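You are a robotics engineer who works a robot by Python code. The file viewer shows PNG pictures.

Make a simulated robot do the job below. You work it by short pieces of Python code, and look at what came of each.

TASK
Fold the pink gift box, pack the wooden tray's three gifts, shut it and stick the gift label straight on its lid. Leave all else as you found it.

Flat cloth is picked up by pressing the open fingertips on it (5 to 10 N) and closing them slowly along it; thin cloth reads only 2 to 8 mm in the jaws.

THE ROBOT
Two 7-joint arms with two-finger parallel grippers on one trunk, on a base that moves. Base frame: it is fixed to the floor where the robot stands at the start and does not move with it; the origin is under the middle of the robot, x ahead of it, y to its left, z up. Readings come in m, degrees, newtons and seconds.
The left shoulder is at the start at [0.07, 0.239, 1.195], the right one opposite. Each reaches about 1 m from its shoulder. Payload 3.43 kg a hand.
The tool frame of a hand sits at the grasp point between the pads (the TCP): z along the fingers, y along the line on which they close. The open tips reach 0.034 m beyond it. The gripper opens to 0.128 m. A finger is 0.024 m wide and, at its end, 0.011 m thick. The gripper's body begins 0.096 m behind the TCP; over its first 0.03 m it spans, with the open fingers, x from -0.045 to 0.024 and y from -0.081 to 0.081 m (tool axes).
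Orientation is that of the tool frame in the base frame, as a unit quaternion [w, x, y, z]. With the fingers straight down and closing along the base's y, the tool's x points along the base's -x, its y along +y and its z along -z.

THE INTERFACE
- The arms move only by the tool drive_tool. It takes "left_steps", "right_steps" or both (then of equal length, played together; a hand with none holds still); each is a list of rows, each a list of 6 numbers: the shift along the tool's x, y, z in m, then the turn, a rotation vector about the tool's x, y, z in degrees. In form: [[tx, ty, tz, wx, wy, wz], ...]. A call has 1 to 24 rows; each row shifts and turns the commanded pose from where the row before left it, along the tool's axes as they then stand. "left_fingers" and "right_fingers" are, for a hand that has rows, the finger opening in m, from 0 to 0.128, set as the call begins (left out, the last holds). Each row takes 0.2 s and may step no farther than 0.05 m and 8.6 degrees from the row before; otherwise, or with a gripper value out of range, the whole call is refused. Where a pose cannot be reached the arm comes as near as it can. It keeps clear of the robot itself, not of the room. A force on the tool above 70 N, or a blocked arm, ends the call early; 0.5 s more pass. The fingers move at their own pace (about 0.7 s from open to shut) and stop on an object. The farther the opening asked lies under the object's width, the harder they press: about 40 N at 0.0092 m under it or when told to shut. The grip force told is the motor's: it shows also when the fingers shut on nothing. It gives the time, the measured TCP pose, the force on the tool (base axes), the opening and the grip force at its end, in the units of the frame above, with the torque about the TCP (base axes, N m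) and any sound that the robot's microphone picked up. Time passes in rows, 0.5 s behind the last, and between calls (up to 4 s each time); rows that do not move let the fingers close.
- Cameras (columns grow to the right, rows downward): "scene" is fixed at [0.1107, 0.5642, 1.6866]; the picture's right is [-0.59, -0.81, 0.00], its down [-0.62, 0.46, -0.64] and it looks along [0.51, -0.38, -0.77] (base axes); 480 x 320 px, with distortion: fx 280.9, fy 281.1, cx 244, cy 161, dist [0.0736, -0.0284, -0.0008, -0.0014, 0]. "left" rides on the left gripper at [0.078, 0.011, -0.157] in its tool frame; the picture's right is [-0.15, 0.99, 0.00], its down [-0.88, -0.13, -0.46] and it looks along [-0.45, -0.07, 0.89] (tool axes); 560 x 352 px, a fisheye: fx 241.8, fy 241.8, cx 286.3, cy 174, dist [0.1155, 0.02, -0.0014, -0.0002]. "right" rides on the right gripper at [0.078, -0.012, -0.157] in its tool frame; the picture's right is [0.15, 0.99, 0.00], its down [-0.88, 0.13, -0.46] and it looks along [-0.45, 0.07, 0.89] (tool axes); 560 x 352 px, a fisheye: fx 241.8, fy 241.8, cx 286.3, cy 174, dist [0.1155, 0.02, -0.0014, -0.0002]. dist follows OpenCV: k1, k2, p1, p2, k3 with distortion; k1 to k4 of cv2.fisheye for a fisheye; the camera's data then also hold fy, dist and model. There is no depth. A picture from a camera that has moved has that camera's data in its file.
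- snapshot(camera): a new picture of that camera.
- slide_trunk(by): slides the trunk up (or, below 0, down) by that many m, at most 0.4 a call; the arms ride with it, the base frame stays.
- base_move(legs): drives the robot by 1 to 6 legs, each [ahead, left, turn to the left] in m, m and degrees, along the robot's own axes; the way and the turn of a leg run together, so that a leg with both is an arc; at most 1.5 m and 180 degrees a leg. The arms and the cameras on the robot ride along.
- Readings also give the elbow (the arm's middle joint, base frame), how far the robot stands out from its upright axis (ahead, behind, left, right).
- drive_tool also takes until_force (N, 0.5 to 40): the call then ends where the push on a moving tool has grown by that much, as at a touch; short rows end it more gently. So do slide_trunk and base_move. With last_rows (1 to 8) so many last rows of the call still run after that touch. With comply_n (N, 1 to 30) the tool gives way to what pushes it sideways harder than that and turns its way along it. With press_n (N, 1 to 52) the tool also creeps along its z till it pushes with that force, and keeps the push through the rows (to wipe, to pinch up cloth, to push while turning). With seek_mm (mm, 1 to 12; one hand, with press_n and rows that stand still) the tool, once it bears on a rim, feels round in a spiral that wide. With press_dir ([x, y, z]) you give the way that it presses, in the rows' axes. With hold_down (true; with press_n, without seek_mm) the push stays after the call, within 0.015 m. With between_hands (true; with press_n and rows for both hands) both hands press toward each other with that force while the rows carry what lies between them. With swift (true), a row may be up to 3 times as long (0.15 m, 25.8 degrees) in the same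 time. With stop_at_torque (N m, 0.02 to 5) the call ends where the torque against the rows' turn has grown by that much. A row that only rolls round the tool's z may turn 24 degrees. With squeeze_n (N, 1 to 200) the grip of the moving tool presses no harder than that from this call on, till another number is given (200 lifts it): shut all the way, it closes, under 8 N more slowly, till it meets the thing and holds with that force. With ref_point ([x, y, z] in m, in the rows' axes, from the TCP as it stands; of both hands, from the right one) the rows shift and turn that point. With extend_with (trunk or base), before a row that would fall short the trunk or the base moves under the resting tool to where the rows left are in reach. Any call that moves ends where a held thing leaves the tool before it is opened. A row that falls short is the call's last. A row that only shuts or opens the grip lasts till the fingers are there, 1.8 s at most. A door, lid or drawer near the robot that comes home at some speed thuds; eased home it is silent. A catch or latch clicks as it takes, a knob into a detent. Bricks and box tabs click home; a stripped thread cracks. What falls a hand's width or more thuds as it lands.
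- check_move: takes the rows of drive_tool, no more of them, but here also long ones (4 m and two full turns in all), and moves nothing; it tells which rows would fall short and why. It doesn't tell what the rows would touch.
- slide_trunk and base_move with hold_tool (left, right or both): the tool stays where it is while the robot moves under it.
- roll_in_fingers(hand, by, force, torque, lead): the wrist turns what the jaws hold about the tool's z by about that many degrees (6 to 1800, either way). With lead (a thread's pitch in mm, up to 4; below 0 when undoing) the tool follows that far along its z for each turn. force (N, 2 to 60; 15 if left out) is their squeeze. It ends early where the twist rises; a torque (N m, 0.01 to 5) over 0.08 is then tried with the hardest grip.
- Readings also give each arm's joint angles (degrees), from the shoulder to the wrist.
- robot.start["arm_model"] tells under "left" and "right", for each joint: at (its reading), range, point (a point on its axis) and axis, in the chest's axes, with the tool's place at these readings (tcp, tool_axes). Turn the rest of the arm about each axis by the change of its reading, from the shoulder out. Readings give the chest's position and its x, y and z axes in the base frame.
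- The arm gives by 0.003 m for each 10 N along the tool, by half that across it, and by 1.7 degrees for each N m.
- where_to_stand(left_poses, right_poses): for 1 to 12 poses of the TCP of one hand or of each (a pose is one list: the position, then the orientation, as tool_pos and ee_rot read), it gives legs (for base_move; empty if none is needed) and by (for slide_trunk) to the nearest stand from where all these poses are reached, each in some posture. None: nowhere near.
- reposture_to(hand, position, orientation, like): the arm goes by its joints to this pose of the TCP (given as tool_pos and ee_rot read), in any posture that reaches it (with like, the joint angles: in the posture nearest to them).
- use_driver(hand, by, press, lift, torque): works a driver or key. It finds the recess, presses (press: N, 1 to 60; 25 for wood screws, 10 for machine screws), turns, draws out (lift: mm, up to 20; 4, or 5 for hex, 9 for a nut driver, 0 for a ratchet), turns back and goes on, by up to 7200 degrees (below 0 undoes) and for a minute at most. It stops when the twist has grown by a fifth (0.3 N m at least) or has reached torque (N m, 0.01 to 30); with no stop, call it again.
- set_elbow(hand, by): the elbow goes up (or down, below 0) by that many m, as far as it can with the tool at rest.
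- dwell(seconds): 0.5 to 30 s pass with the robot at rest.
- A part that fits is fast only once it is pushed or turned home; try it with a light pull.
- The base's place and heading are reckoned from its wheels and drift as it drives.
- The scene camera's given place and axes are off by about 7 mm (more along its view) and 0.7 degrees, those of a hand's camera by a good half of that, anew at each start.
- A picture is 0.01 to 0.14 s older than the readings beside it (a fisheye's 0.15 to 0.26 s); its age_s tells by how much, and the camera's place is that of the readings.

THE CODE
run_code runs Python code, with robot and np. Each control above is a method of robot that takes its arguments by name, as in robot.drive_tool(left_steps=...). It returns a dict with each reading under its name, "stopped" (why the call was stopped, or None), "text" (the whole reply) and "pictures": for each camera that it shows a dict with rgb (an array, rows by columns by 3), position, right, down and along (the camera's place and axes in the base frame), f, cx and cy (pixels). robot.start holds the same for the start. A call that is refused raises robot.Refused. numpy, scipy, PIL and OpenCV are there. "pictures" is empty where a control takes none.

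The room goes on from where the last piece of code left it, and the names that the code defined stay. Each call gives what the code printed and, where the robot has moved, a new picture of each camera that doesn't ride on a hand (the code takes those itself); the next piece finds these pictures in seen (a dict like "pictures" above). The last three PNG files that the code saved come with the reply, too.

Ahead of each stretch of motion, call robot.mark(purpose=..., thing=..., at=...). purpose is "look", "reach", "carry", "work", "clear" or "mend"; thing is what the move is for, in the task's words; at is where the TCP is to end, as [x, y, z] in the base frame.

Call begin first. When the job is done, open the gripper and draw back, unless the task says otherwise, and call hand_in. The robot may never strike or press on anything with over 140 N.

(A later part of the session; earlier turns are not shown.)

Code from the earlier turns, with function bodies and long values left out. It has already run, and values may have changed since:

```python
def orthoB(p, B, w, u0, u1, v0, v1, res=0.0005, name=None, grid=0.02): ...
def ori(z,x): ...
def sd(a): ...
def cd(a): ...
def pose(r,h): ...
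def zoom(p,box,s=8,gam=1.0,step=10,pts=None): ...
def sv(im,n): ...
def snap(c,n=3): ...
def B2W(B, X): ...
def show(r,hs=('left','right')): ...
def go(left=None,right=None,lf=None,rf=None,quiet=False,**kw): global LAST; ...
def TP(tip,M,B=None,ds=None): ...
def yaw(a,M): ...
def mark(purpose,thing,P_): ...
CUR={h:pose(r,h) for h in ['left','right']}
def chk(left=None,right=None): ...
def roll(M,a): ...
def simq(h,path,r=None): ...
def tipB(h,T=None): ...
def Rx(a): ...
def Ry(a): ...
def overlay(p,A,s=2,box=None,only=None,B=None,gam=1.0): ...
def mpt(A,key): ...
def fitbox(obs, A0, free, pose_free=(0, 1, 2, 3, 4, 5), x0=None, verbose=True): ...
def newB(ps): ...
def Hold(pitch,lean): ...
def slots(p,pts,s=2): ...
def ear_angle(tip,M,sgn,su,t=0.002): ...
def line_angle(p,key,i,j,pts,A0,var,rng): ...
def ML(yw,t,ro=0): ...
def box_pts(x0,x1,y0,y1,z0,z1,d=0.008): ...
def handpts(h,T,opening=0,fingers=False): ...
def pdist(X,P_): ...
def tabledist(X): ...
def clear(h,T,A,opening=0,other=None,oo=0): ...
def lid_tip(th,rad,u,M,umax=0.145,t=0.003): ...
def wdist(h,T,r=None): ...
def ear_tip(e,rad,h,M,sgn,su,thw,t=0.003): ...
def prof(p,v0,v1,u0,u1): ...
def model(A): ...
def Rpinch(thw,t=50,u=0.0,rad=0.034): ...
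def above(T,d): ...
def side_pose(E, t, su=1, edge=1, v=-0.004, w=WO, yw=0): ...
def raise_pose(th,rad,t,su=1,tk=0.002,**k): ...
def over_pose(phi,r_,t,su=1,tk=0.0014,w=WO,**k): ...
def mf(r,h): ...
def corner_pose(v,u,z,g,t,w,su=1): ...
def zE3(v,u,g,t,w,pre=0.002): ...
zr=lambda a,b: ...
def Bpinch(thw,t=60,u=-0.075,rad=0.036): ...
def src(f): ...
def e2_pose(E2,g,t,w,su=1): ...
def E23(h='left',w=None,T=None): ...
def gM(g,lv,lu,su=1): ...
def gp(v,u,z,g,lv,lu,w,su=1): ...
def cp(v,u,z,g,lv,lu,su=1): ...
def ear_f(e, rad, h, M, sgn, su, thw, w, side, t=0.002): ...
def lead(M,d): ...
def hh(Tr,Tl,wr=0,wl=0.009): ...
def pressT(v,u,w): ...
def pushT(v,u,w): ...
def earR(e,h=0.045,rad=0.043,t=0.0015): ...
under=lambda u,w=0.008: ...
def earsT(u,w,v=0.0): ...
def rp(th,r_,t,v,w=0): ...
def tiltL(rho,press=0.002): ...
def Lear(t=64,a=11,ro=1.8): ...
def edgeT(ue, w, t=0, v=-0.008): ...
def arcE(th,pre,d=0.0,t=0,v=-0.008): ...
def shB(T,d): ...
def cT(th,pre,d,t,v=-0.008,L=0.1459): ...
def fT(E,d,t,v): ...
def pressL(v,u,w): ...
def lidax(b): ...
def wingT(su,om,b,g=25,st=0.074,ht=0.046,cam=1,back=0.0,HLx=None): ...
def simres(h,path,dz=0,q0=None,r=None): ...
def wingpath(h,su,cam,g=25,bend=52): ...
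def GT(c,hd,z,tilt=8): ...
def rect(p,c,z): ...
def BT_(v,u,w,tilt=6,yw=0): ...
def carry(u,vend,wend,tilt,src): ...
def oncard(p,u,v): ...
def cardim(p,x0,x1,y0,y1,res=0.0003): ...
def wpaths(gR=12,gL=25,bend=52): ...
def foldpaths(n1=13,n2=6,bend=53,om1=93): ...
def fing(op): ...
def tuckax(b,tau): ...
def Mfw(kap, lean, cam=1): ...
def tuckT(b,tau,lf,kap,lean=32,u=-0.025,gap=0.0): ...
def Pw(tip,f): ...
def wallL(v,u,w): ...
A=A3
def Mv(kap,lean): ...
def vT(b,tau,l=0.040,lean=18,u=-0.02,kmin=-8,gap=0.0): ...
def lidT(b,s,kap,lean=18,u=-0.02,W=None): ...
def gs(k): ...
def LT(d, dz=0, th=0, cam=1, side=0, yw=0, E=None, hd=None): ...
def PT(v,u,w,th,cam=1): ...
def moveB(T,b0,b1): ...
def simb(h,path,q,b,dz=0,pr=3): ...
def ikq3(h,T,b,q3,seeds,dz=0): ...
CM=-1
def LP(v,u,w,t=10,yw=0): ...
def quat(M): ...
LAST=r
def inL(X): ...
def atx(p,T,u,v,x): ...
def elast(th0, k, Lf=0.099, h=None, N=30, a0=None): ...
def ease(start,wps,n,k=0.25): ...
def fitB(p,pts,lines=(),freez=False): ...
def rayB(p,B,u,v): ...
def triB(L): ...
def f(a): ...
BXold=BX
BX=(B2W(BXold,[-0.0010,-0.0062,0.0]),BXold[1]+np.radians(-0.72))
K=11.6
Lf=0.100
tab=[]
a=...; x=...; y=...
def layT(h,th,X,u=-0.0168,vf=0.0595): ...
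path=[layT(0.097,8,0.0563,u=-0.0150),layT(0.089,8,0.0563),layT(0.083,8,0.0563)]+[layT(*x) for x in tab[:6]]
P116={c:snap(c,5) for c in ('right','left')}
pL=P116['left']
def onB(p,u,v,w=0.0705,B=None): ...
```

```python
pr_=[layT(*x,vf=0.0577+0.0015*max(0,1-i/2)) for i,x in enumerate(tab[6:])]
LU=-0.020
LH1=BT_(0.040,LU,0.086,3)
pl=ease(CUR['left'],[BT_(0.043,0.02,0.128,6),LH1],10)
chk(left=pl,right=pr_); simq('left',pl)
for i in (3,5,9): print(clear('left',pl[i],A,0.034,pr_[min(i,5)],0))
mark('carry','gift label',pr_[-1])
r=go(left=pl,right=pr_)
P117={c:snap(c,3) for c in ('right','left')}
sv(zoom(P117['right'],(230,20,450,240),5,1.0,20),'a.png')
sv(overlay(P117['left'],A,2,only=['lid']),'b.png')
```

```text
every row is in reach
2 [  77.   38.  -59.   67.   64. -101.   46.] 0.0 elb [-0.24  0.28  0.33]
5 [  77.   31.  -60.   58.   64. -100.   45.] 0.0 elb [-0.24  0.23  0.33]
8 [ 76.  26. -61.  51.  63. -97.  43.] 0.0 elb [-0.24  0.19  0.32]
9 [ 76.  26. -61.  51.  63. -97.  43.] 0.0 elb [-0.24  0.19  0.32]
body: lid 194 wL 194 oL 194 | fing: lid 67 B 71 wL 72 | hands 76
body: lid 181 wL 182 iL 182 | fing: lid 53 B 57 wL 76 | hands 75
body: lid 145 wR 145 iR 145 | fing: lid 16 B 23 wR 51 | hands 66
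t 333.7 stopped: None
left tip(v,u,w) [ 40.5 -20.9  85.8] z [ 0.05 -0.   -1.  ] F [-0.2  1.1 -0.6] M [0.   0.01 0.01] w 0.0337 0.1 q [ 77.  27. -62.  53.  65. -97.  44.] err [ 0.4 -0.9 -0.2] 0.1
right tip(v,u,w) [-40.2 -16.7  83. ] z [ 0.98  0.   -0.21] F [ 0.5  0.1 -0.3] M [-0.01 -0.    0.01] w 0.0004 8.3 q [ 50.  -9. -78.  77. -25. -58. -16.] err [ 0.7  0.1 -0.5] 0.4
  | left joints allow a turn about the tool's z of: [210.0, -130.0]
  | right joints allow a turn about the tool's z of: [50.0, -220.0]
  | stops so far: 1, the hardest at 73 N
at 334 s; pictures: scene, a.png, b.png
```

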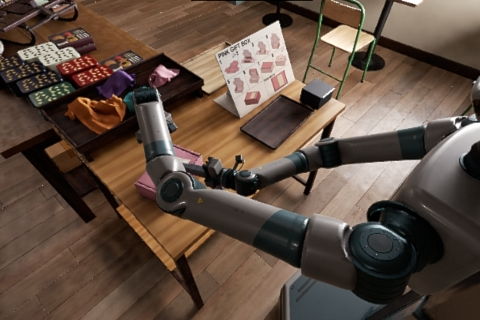

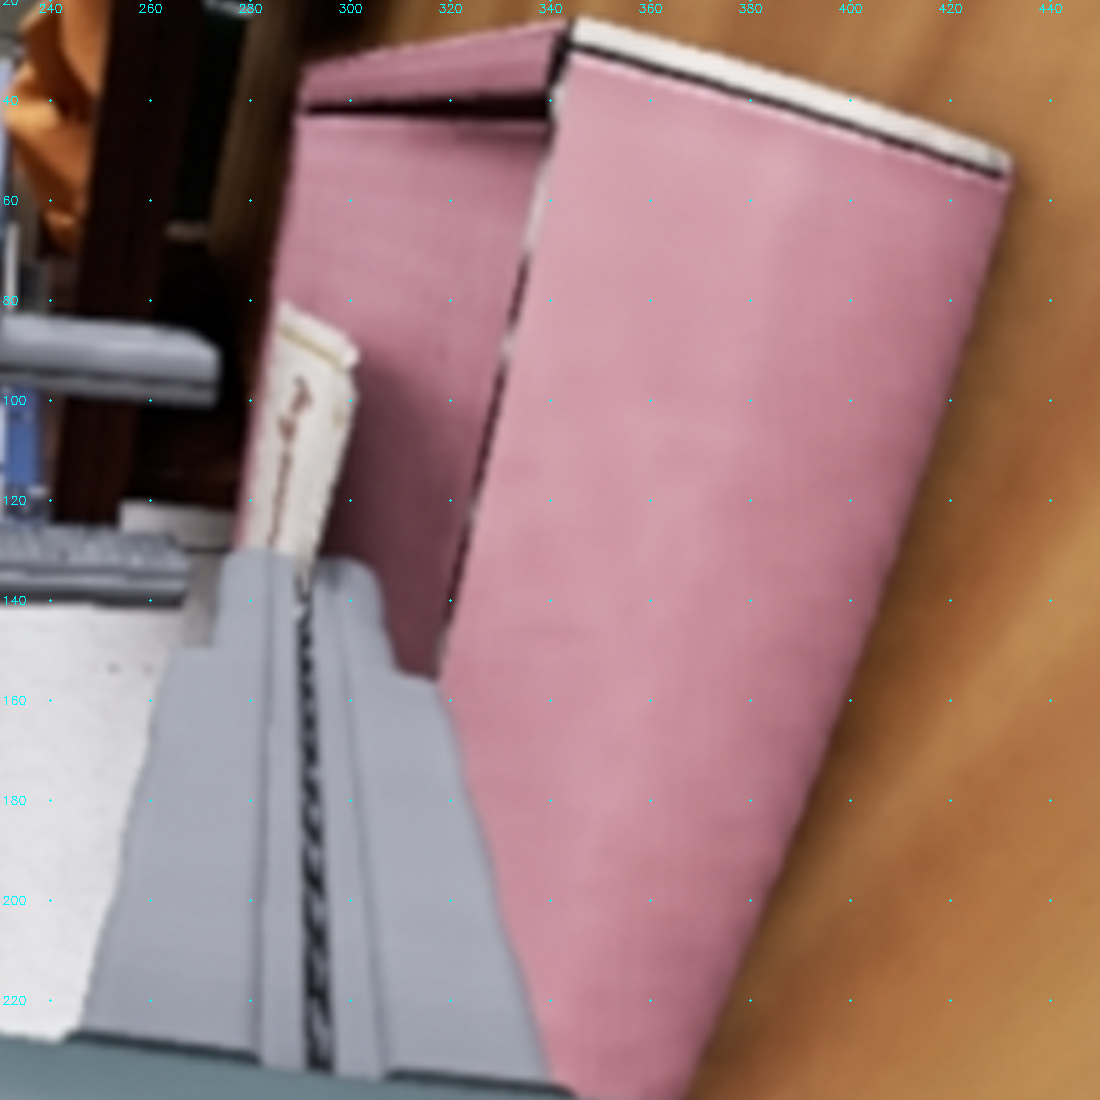

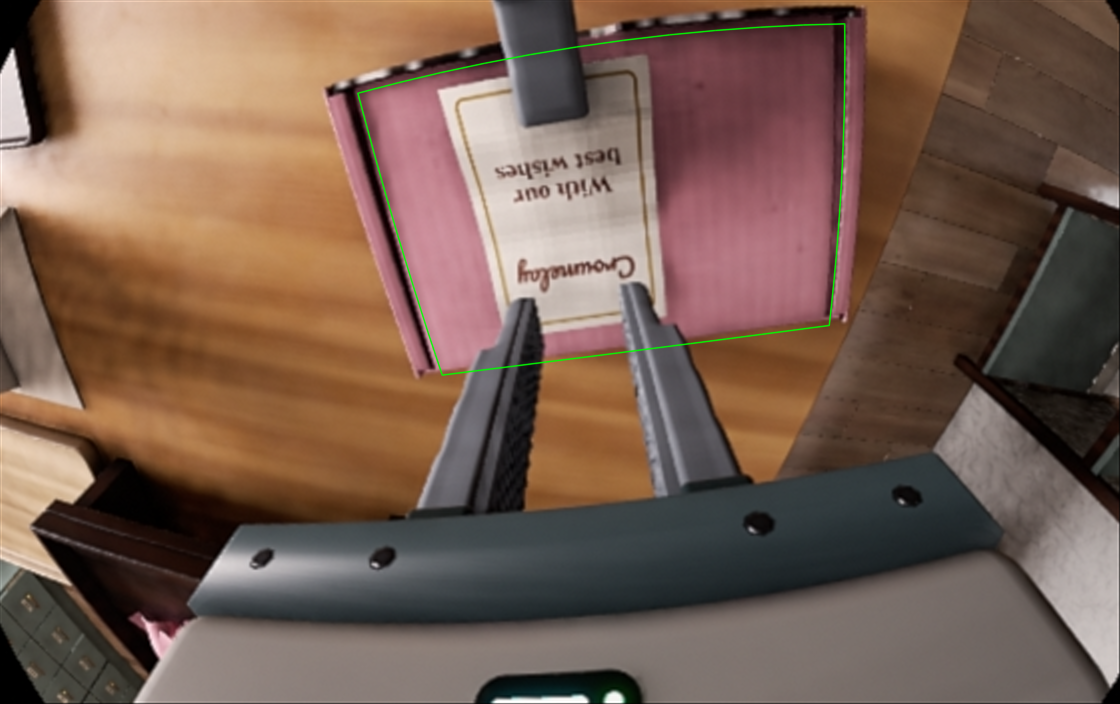

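```python
orthoB(P117['left'],BX,0.0695,-0.125,0.125,-0.085,0.085,0.00022,'c.png')
path=[BT_(0.040,LU,w,3) for w in (0.080,0.075,0.072,0.070,0.0685,0.067,0.0655)]
mark('work','gift label',path[-1])
r=go(left=path,until_force=7)
if r['stopped']: CUR['right']=CUR['right']
show(r,['right'])
```

```text
t 335.4 stopped: None
left tip(v,u,w) [ 38.5 -20.1  70.7] z [ 0.06 -0.   -1.  ] F [0.9 0.1 6.1] M [ 0.05  0.02 -0.05] w 0.0337 0.1 q [ 75.  27. -62.  53.  64. -96.  44.] err [-1.6 -0.1  5.1] 0.3
  | left joints allow a turn about the tool's z of: [210.0, -170.0]
  | stops so far: 1, the hardest at 73 N
t 335.4 stopped: None
right tip(v,u,w) [-40.4 -16.8  83.1] z [ 0.98  0.01 -0.21] F [ 0.9 -0.5 -0.1] M [-0.02 -0.01  0.01] w 0.0004 7.6 q [ 50.  -9. -78.  77. -25. -58. -16.] err [ 0.5 -0.  -0.4] 0.4
  | left joints allow a turn about the tool's z of: [210.0, -170.0]
  | stops so far: 1, the hardest at 73 N
at 335 s; pictures: scene, c.png
```

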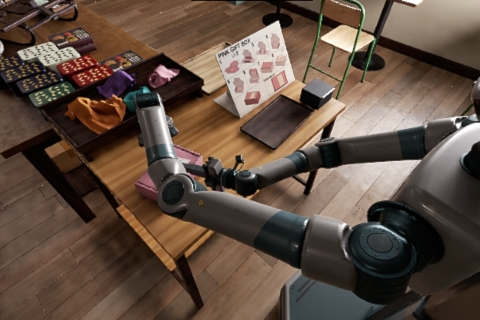

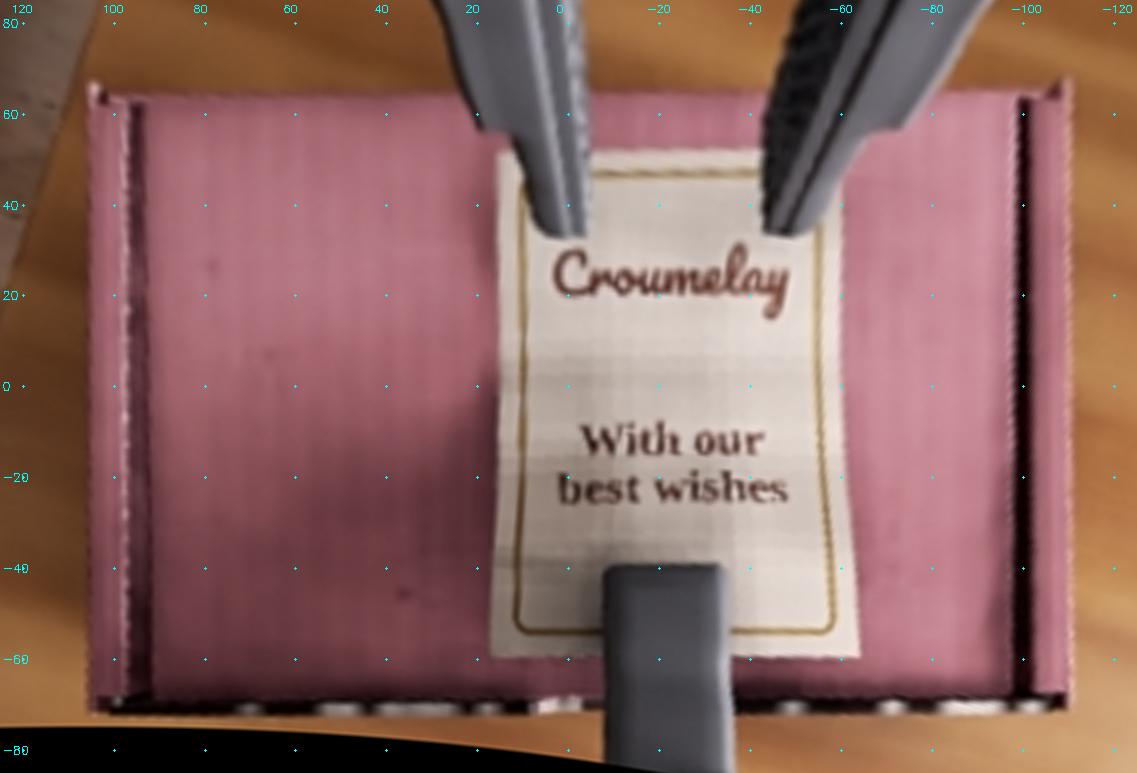

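```python
T0=CUR['right']
path=[shB(T0,[0,0,0.001]),shB(T0,[0,0,0.002]),shB(T0,[-0.002,0,0.002]),shB(T0,[-0.008,0,0.002]),shB(T0,[-0.018,0,0.002]),shB(T0,[-0.032,0,0.003]),shB(T0,[-0.050,-0.002,0.006]),shB(T0,[-0.066,-0.005,0.010]),shB(T0,[-0.072,-0.006,0.011])]
chk(right=path)
mark('clear','gift label',path[-1])
r=go(right=path,rf=0.008,squeeze_n=200)
show(r,['left'])
P118={c:snap(c,3) for c in ('right','left')}
sv(zoom(P118['right'],(230,40,400,200),7,1.0,20),'a.png')
orthoB(P118['left'],BX,0.0695,-0.125,0.125,-0.085,0.085,0.00022,'c.png');
```

```text
every row is in reach
t 337.8 stopped: None
right tip(v,u,w) [-113.7  -22.4   95.8] z [ 0.98  0.01 -0.21] F [-0.7  0.8  0.2] M [-0.    0.01 -0.01] w 0.0089 0.1 q [ 46.  -4. -79.  94. -26. -68. -19.] err [-0.9  0.4  1.3] 0.4
  | right joints allow a turn about the tool's z of: [60.0, -220.0]
  | stops so far: 1, the hardest at 73 N
t 337.8 stopped: None
left tip(v,u,w) [ 38.5 -20.1  70.4] z [ 0.06 -0.   -1.  ] F [1.7 0.1 6.6] M [ 0.01 -0.02 -0.02] w 0.0337 0.1 q [ 75.  27. -62.  53.  64. -96.  44.] err [-1.6 -0.1  4.8] 0.3
  | right joints allow a turn about the tool's z of: [60.0, -220.0]
  | stops so far: 1, the hardest at 73 N
at 338 s; pictures: scene, a.png, c.png
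```

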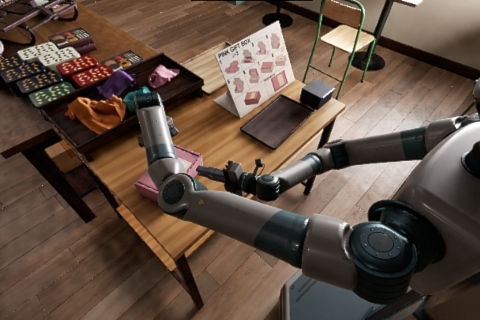

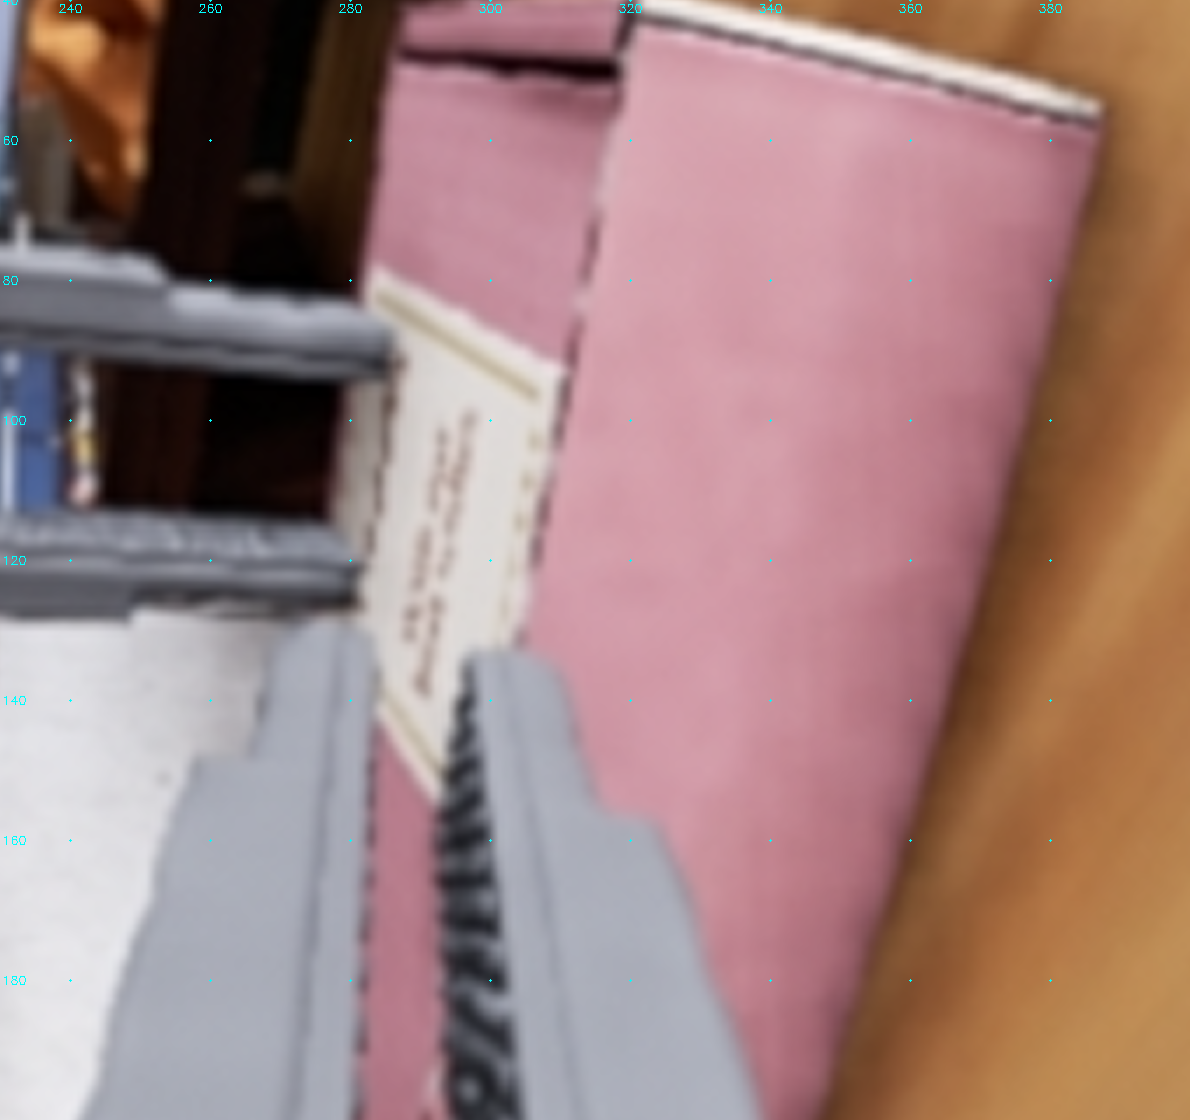

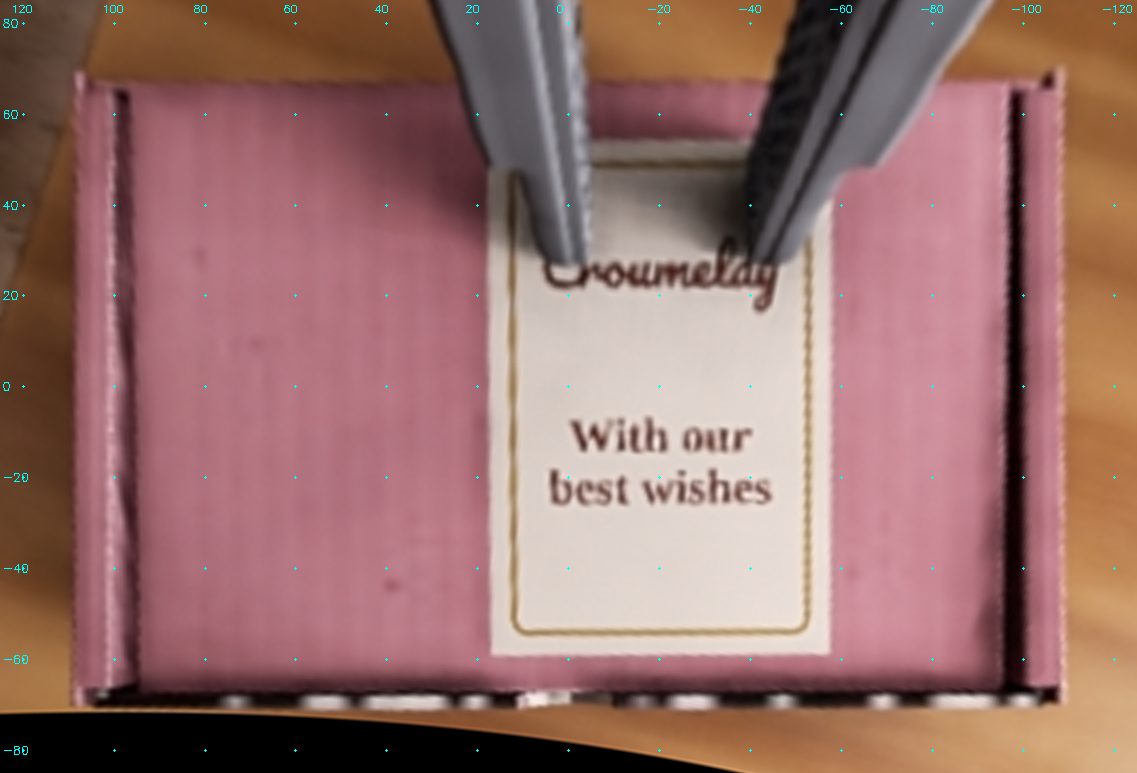

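```python
mark('work','gift label',CUR['left'])
r=go(left=[CUR['left']],lf=0.046)
P119={c:snap(c,3) for c in ('right','left')}
sv(zoom(P119['right'],(230,40,400,200),7,1.0,20),'a.png')
orthoB(P119['left'],BX,0.0695,-0.125,0.125,-0.085,0.085,0.00022,'c.png');
```

```text
t 339.1 stopped: None
left tip(v,u,w) [ 38.6 -20.1  70.3] z [ 0.05 -0.   -1.  ] F [ 0.7 -0.4  0.2] M [-0.   -0.02 -0.04] w 0.0455 0.1 q [ 75.  27. -62.  52.  64. -96.  44.] err [-1.4 -0.1  4.8] 0.1
  | left_mean force: [0.01, -0.23, 1.57]
  | right_mean force: [0.44, -0.09, -0.03]
  | left joints allow a turn about the tool's z of: [210.0, -150.0]
  | stops so far: 1, the hardest at 73 N
at 339 s; pictures: scene, a.png, c.png
```

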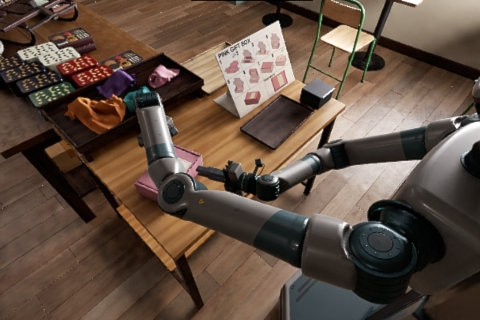

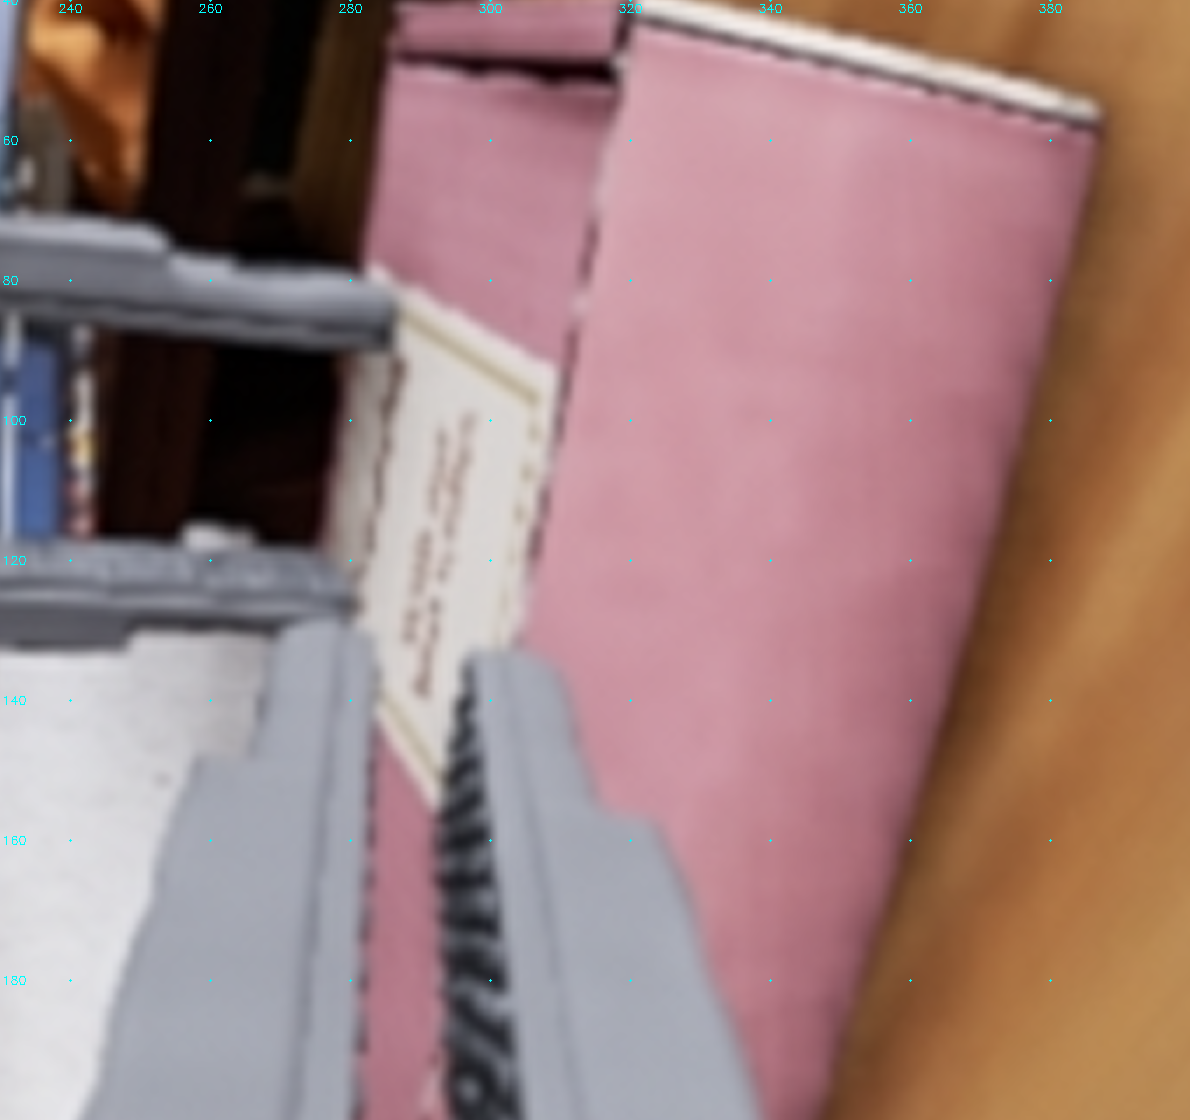

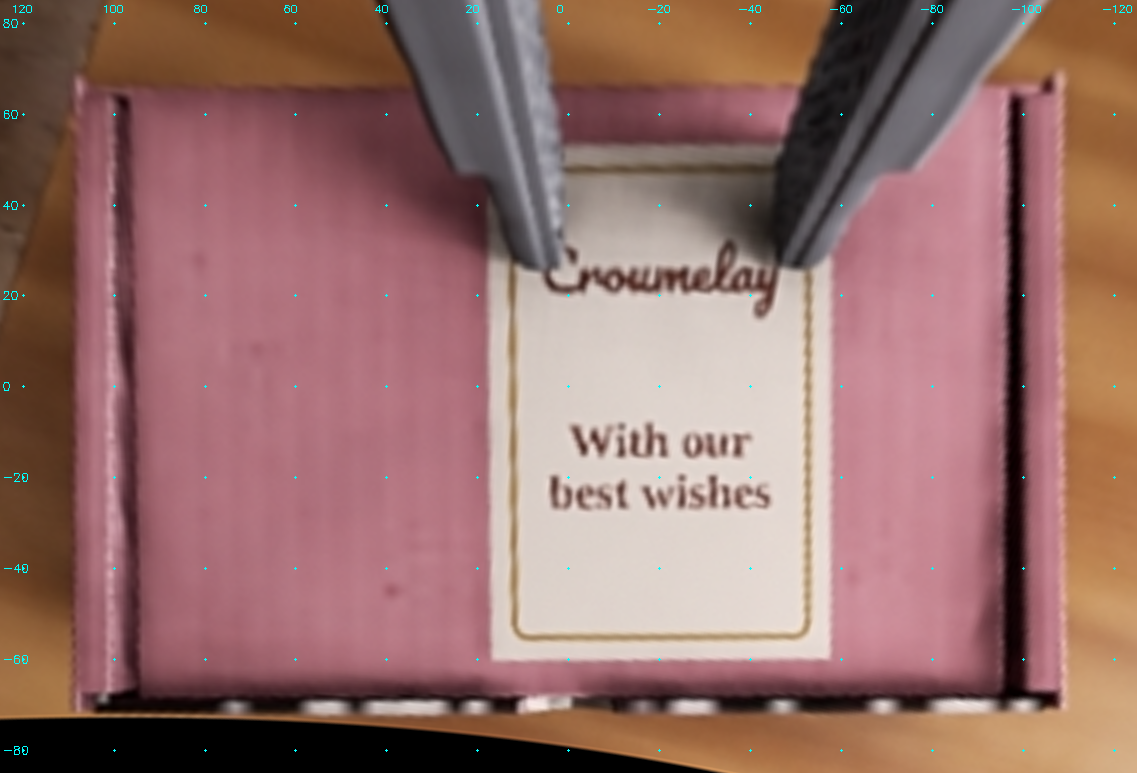

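```python
def band(v,wc,first=False):
    T=CUR['left']; here=tipB('left',pose(LAST,'left'))
    tgt=BT_(v,LU,wc,2)
    mark('work','gift label',tgt)
    r=go(left=[shB(T,[0,0,0.005]),shB(T,[(v-here[0])*0.2,0,0.010])],quiet=True)
    if r['stopped']: return r
    r=go(left=[BT_(here[0]*0.5+v*0.5,LU,wc+0.009,2),BT_(v,LU,wc+0.008,2),BT_(v,LU,wc+0.005,2),BT_(v,LU,wc+0.001,2),BT_(v,LU,wc-0.002,2),BT_(v,LU,wc-0.004,2)],lf=0.002,squeeze_n=200,quiet=True)
    print('pressed',np.round(tipB('left',pose(r,'left'))*1000,1),r['left_wrist_force'],r['left_gripper_width'])
    if r['stopped']: return r
    r=go(left=[CUR['left']]*8,lf=0.060,press_n=6,squeeze_n=20)
    return r
r=band(0.0435,0.0703)
P120={c:snap(c,3) for c in ('left',)}
orthoB(P120['left'],BX,0.0695,-0.125,0.125,-0.085,0.085,0.00022,'c.png');
```

```text
pressed [ 41.1 -21.3  70.7] [-1.6, 0.3, 5.1] 0.0
t 343.6 stopped: None
left tip(v,u,w) [ 41.7 -22.   71.5] z [ 0.03  0.   -1.  ] F [ 0.1 -2.1  6.7] M [ 0.01  0.05 -0.01] w 0.0604 0.1 q [ 76.  25. -61.  48.  64. -96.  42.] err [-1.7 -2.1  5.2] 0.2
  | left_mean force: [0.2, -1.95, 5.81]
  | right_mean force: [-0.14, -0.27, -0.02]
  | left joints allow a turn about the tool's z of: [210.0, -140.0]
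  | stops so far: 1, the hardest at 73 N
at 344 s; pictures: scene, c.png
```

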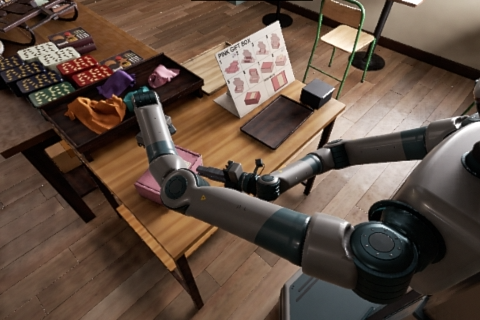

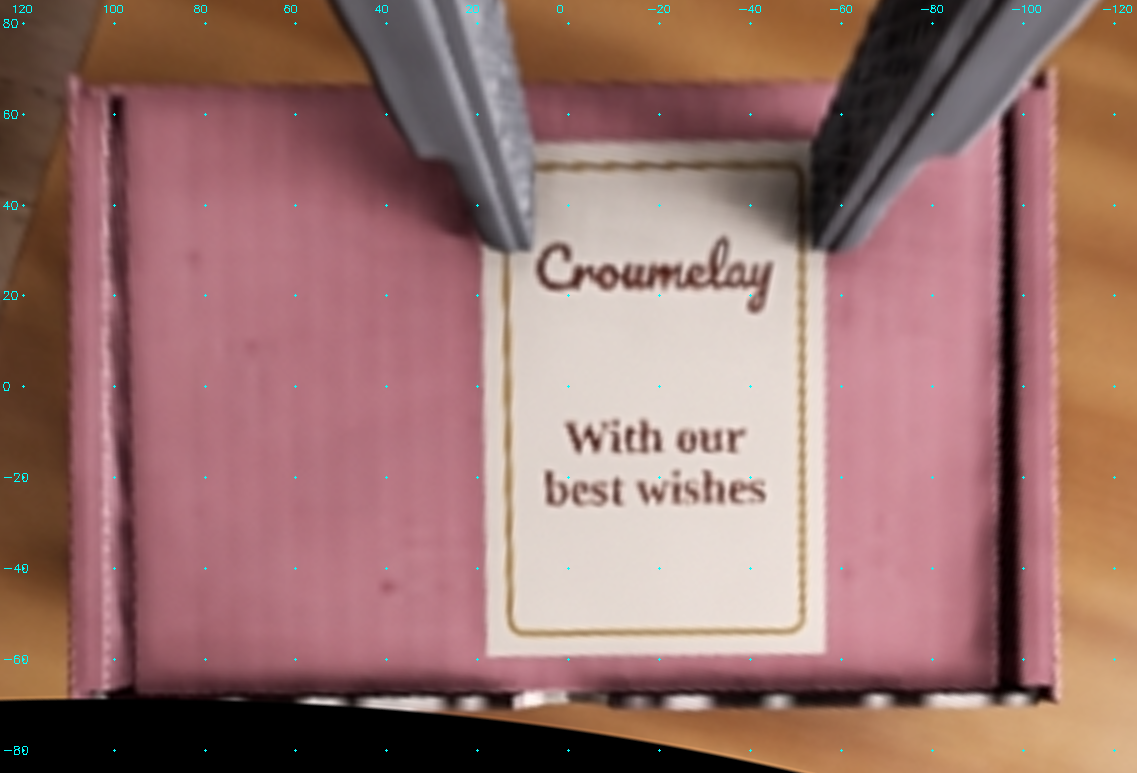

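```python
LU=-0.018
def band(v,wc):
    T=CUR['left']; here=tipB('left',pose(LAST,'left'))
    tgt=BT_(v,LU,wc,2)
    mark('work','gift label',tgt)
    r=go(left=[shB(T,[0,0,0.008]),shB(T,[(v-here[0])*0.25,0,0.014])],quiet=True)
    if r['stopped']: return r
    CUR['left']=pose(r,'left'); h=tipB('left'); print('lifted',np.round(h*1000,1),r['left_wrist_force'])
    r=go(left=[BT_(h[0]*0.5+v*0.5,LU,wc+0.009,2),BT_(v,LU,wc+0.008,2),BT_(v,LU,wc+0.005,2),BT_(v,LU,wc+0.001,2),BT_(v,LU,wc-0.002,2),BT_(v,LU,wc-0.004,2)],lf=0.002,squeeze_n=200,quiet=True)
    print('pressed',np.round(tipB('left',pose(r,'left'))*1000,1),r['left_wrist_force'],r['left_gripper_width'])
    if r['stopped']: return r
    r=go(left=[CUR['left']]*7,lf=0.060,press_n=6,squeeze_n=20)
    return r
for v,wc in [(0.0215,0.0700),(-0.0015,0.0694)]:
    r=band(v,wc)
    if r['stopped']: break
P121={c:snap(c,3) for c in ('left','right')}
orthoB(P121['left'],BX,0.0695,-0.125,0.125,-0.085,0.085,0.00022,'c.png')
sv(zoom(P121['right'],(230,20,400,200),6,1.0,20),'a.png')
print(clear('left',BT_(-0.048,LU,0.066,2),A,0.06,CUR['right'],0.009))
```

```text
lifted [ 36.9 -20.2  82.3] [0.3, 0.0, -0.4]
pressed [ 22.2 -19.4  70.8] [-0.2, -0.4, 7.3] 0.0
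t 348.1 stopped: None
left tip(v,u,w) [ 22.  -19.9  70.8] z [ 0.03 -0.   -1.  ] F [ 0.8 -2.2  7. ] M [0.19 0.   0.02] w 0.0601 0.1 q [ 74.  28. -60.  57.  64. -98.  46.] err [ 0.5 -1.8  4.8] 0.3
  | left_mean force: [1.12, -1.46, 6.19]
  | right_mean force: [-0.02, -0.08, 0.01]
  | left joints allow a turn about the tool's z of: [220.0, -130.0]
  | stops so far: 1, the hardest at 73 N
lifted [ 15.9 -17.9  80.3] [-0.2, 0.2, -0.3]
pressed [ -1.9 -19.5  69. ] [-0.6, 0.8, 5.0] 0.0
t 352.4 stopped: None
left tip(v,u,w) [ -2.7 -19.6  69.8] z [ 0.04  0.   -1.  ] F [ 2.3 -1.8  7.2] M [ 0.17 -0.01 -0.02] w 0.0601 0.0 q [  71.   30.  -59.   65.   64. -100.   51.] err [-1.2 -1.7  4.4] 0.1
  | left_mean force: [2.58, -2.48, 6.52]
  | right_mean force: [0.03, 0.05, -0.08]
  | left joints allow a turn about the tool's z of: [220.0, -130.0]
  | stops so far: 1, the hardest at 73 N
body: lid 126 tuck 126 wR 126 | fing: lid 0 tuck 5 F 10 | hands 49
at 352 s; pictures: scene, c.png, a.png
```

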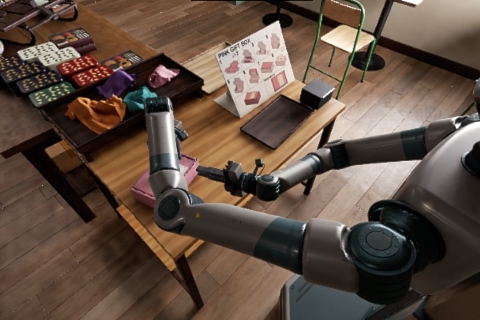

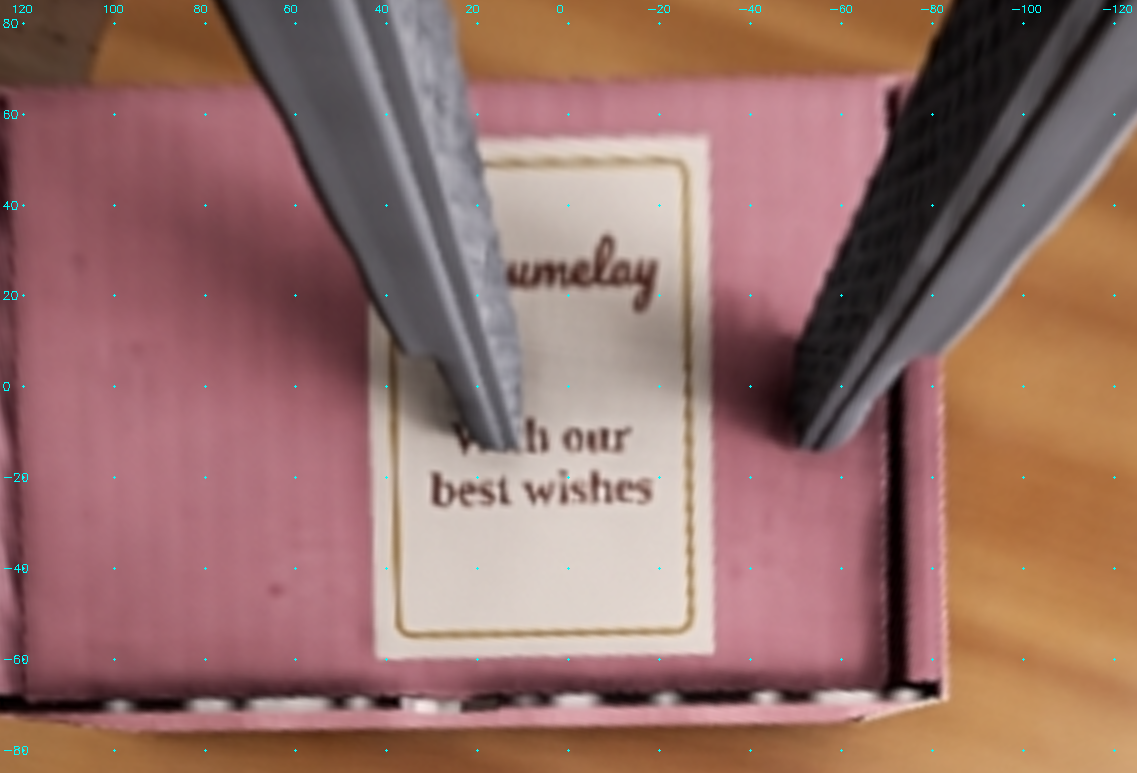

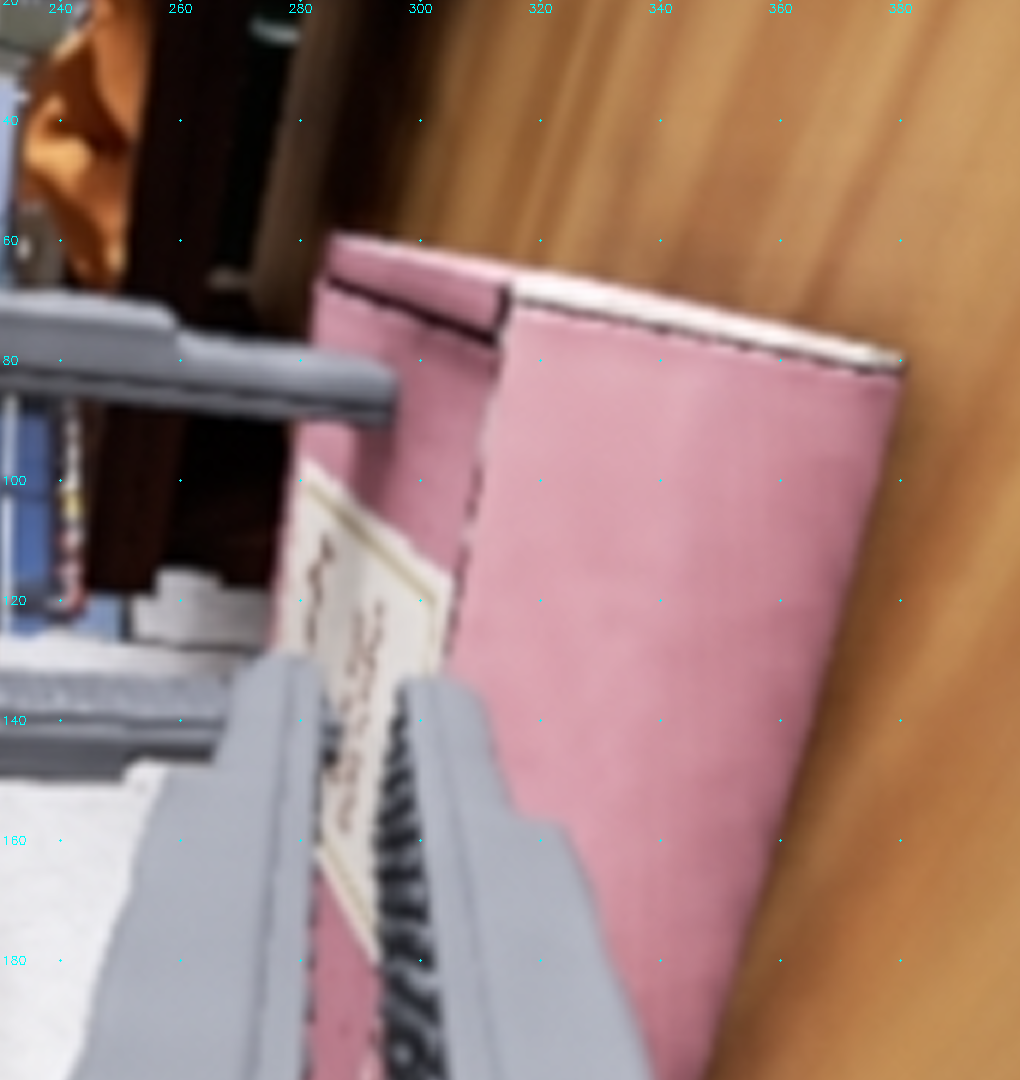

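```python
pL=P121['left']
sv(zoom(pL,(0,0,560,352),2,0.9,40),'a.png')
orthoB(pL,BX,-0.0025,-0.15,0.30,-0.15,0.20,0.0005,'b.png')
orthoB(pL,BX,0.0695,-0.10,0.15,-0.085,0.085,0.00022,'c.png');
```

```text
at 352 s; pictures: a.png, b.png, c.png
```

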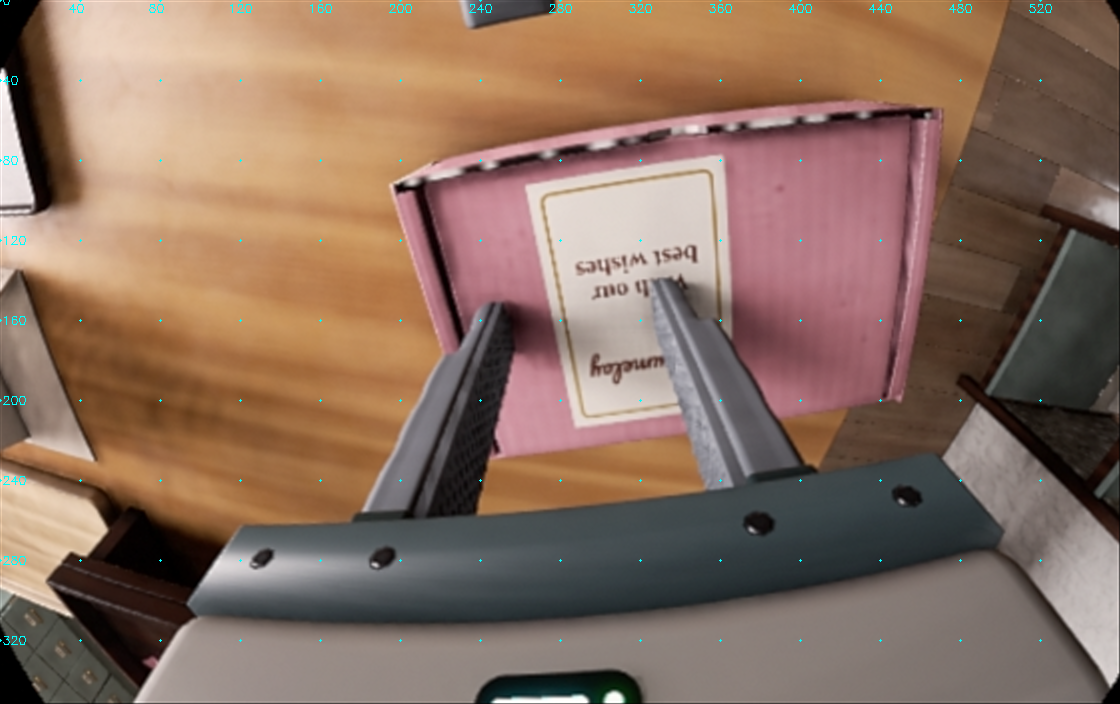

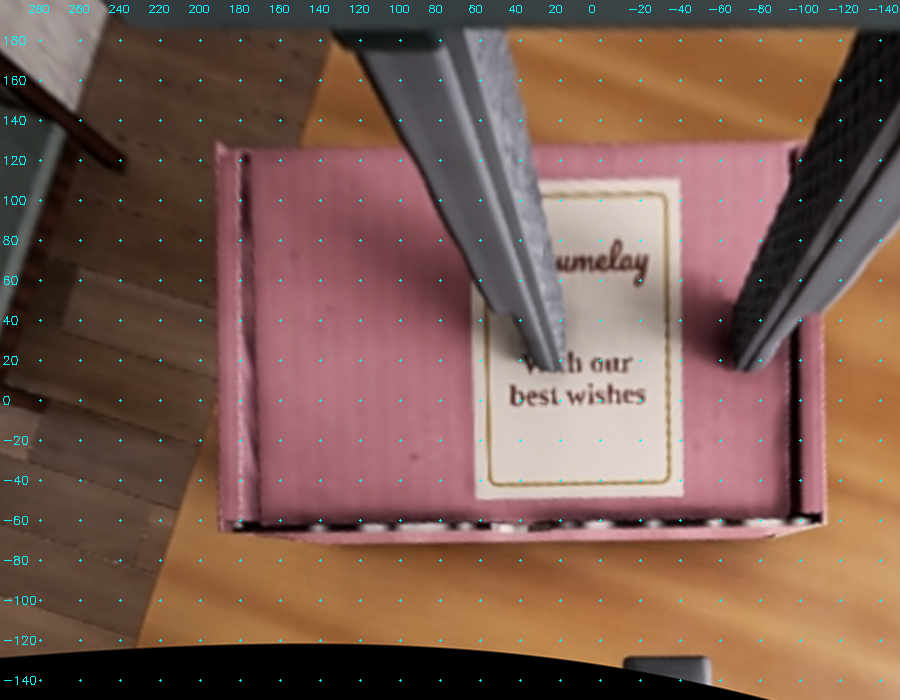

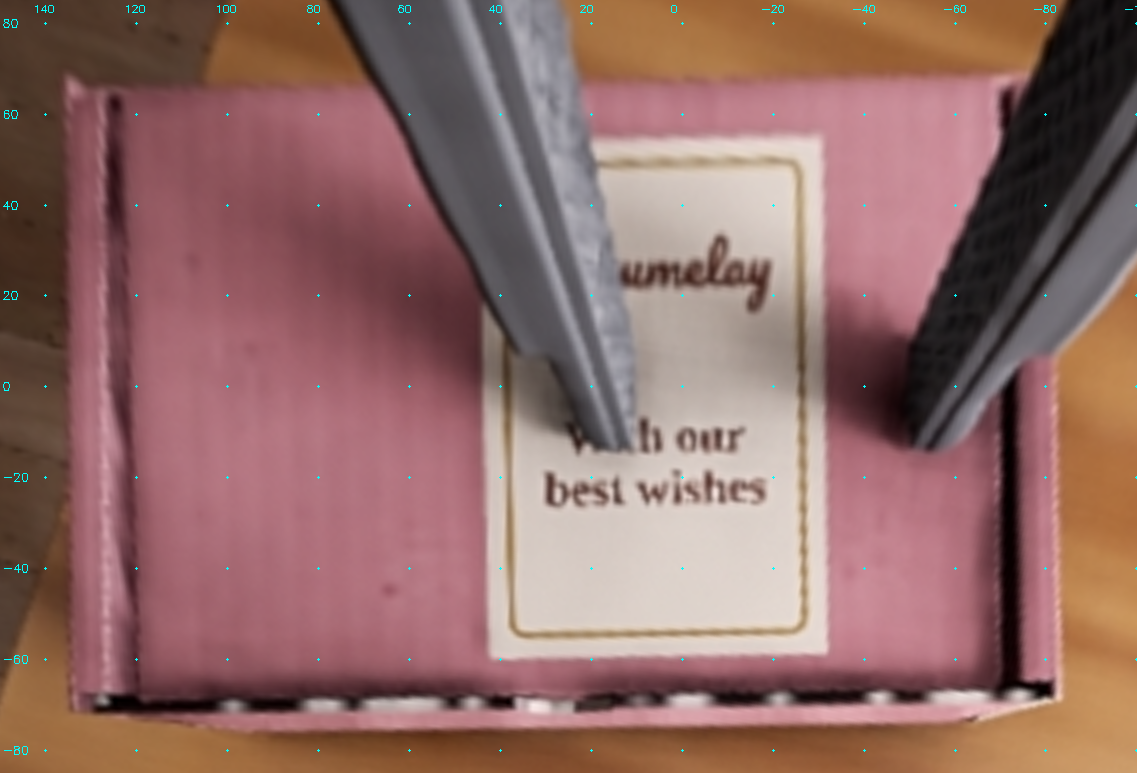

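```python
BX2=BX
BX=(B2W(BX2,[-0.0005,0.026,0.0]),BX2[1]+np.radians(0.7))
LU=-0.0203+0.001
T=CUR['left']
spots=[(0.020,0.026),(-0.003,0.026),(-0.026,0.026),(-0.026,0.0),(-0.026,-0.026),(-0.048,-0.026),(-0.048,0.0),(-0.048,0.026)]
wc=lambda v:0.0693+0.035*v
mark('work','gift label',BT_(spots[0][0],LU+spots[0][1],wc(spots[0][0]),2))
r=go(left=[shB(T,[0,0,0.008]),shB(T,[0.005,0.008,0.014])],quiet=True)
CUR['left']=pose(r,'left'); prev=None
for v,du in spots:
    u=LU+du; w=wc(v); h=tipB('left')
    if prev is None:
        path=[BT_(h[0]*0.5+v*0.5,h[1]*0.5+u*0.5,w+0.010,2),BT_(v,u,w+0.009,2),BT_(v,u,w+0.006,2)]
    else:
        path=[BT_(h[0],h[1],w+0.007,2),BT_(h[0]*0.6+v*0.4,h[1]*0.6+u*0.4,w+0.010,2),BT_(v,u,w+0.008,2)]
    path+=[BT_(v,u,w+0.003,2),BT_(v,u,w-0.0015,2),BT_(v,u,w-0.004,2)]
    mark('work','gift label',BT_(v,u,w,2))
    r=go(left=path,lf=0.002 if prev is None else None,quiet=True,squeeze_n=200); prev=1
    print(v,du,np.round(tipB('left',pose(r,'left'))*1000,1),r['left_wrist_force'],r['stopped'])
    if r['stopped'] or r['left_wrist_force'][2]>18: break
P122={c:snap(c,3) for c in ('left','right')}
orthoB(P122['left'],BX,0.0695,-0.125,0.125,-0.085,0.085,0.00022,'c.png')
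sv(zoom(P122['right'],(230,20,400,200),6,1.0,20),'a.png')
```

```text
0.02 0.026 [19.8  5.7 69.1] [0.9, 1.6, 5.4] None
-0.003 0.026 [-3.2  4.6 69.2] [1.2, 1.7, 5.8] None
-0.026 0.026 [-25.5   5.2  68.5] [-1.1, -0.8, 7.0] None
-0.026 0.0 [-25.5 -21.8  68.3] [-1.2, 0.1, 5.4] None
-0.026 -0.026 [-25.8 -46.7  68.3] [0.3, 2.4, 8.0] None
-0.048 -0.026 [-48.3 -47.8  67. ] [0.9, 0.4, 8.1] None
-0.048 0.0 [-48.6 -21.5  67.8] [-0.9, -0.1, 6.6] None
-0.048 0.026 [-48.5   4.8  67.3] [1.7, 0.5, 6.8] None
at 365 s; pictures: scene, c.png, a.png
```

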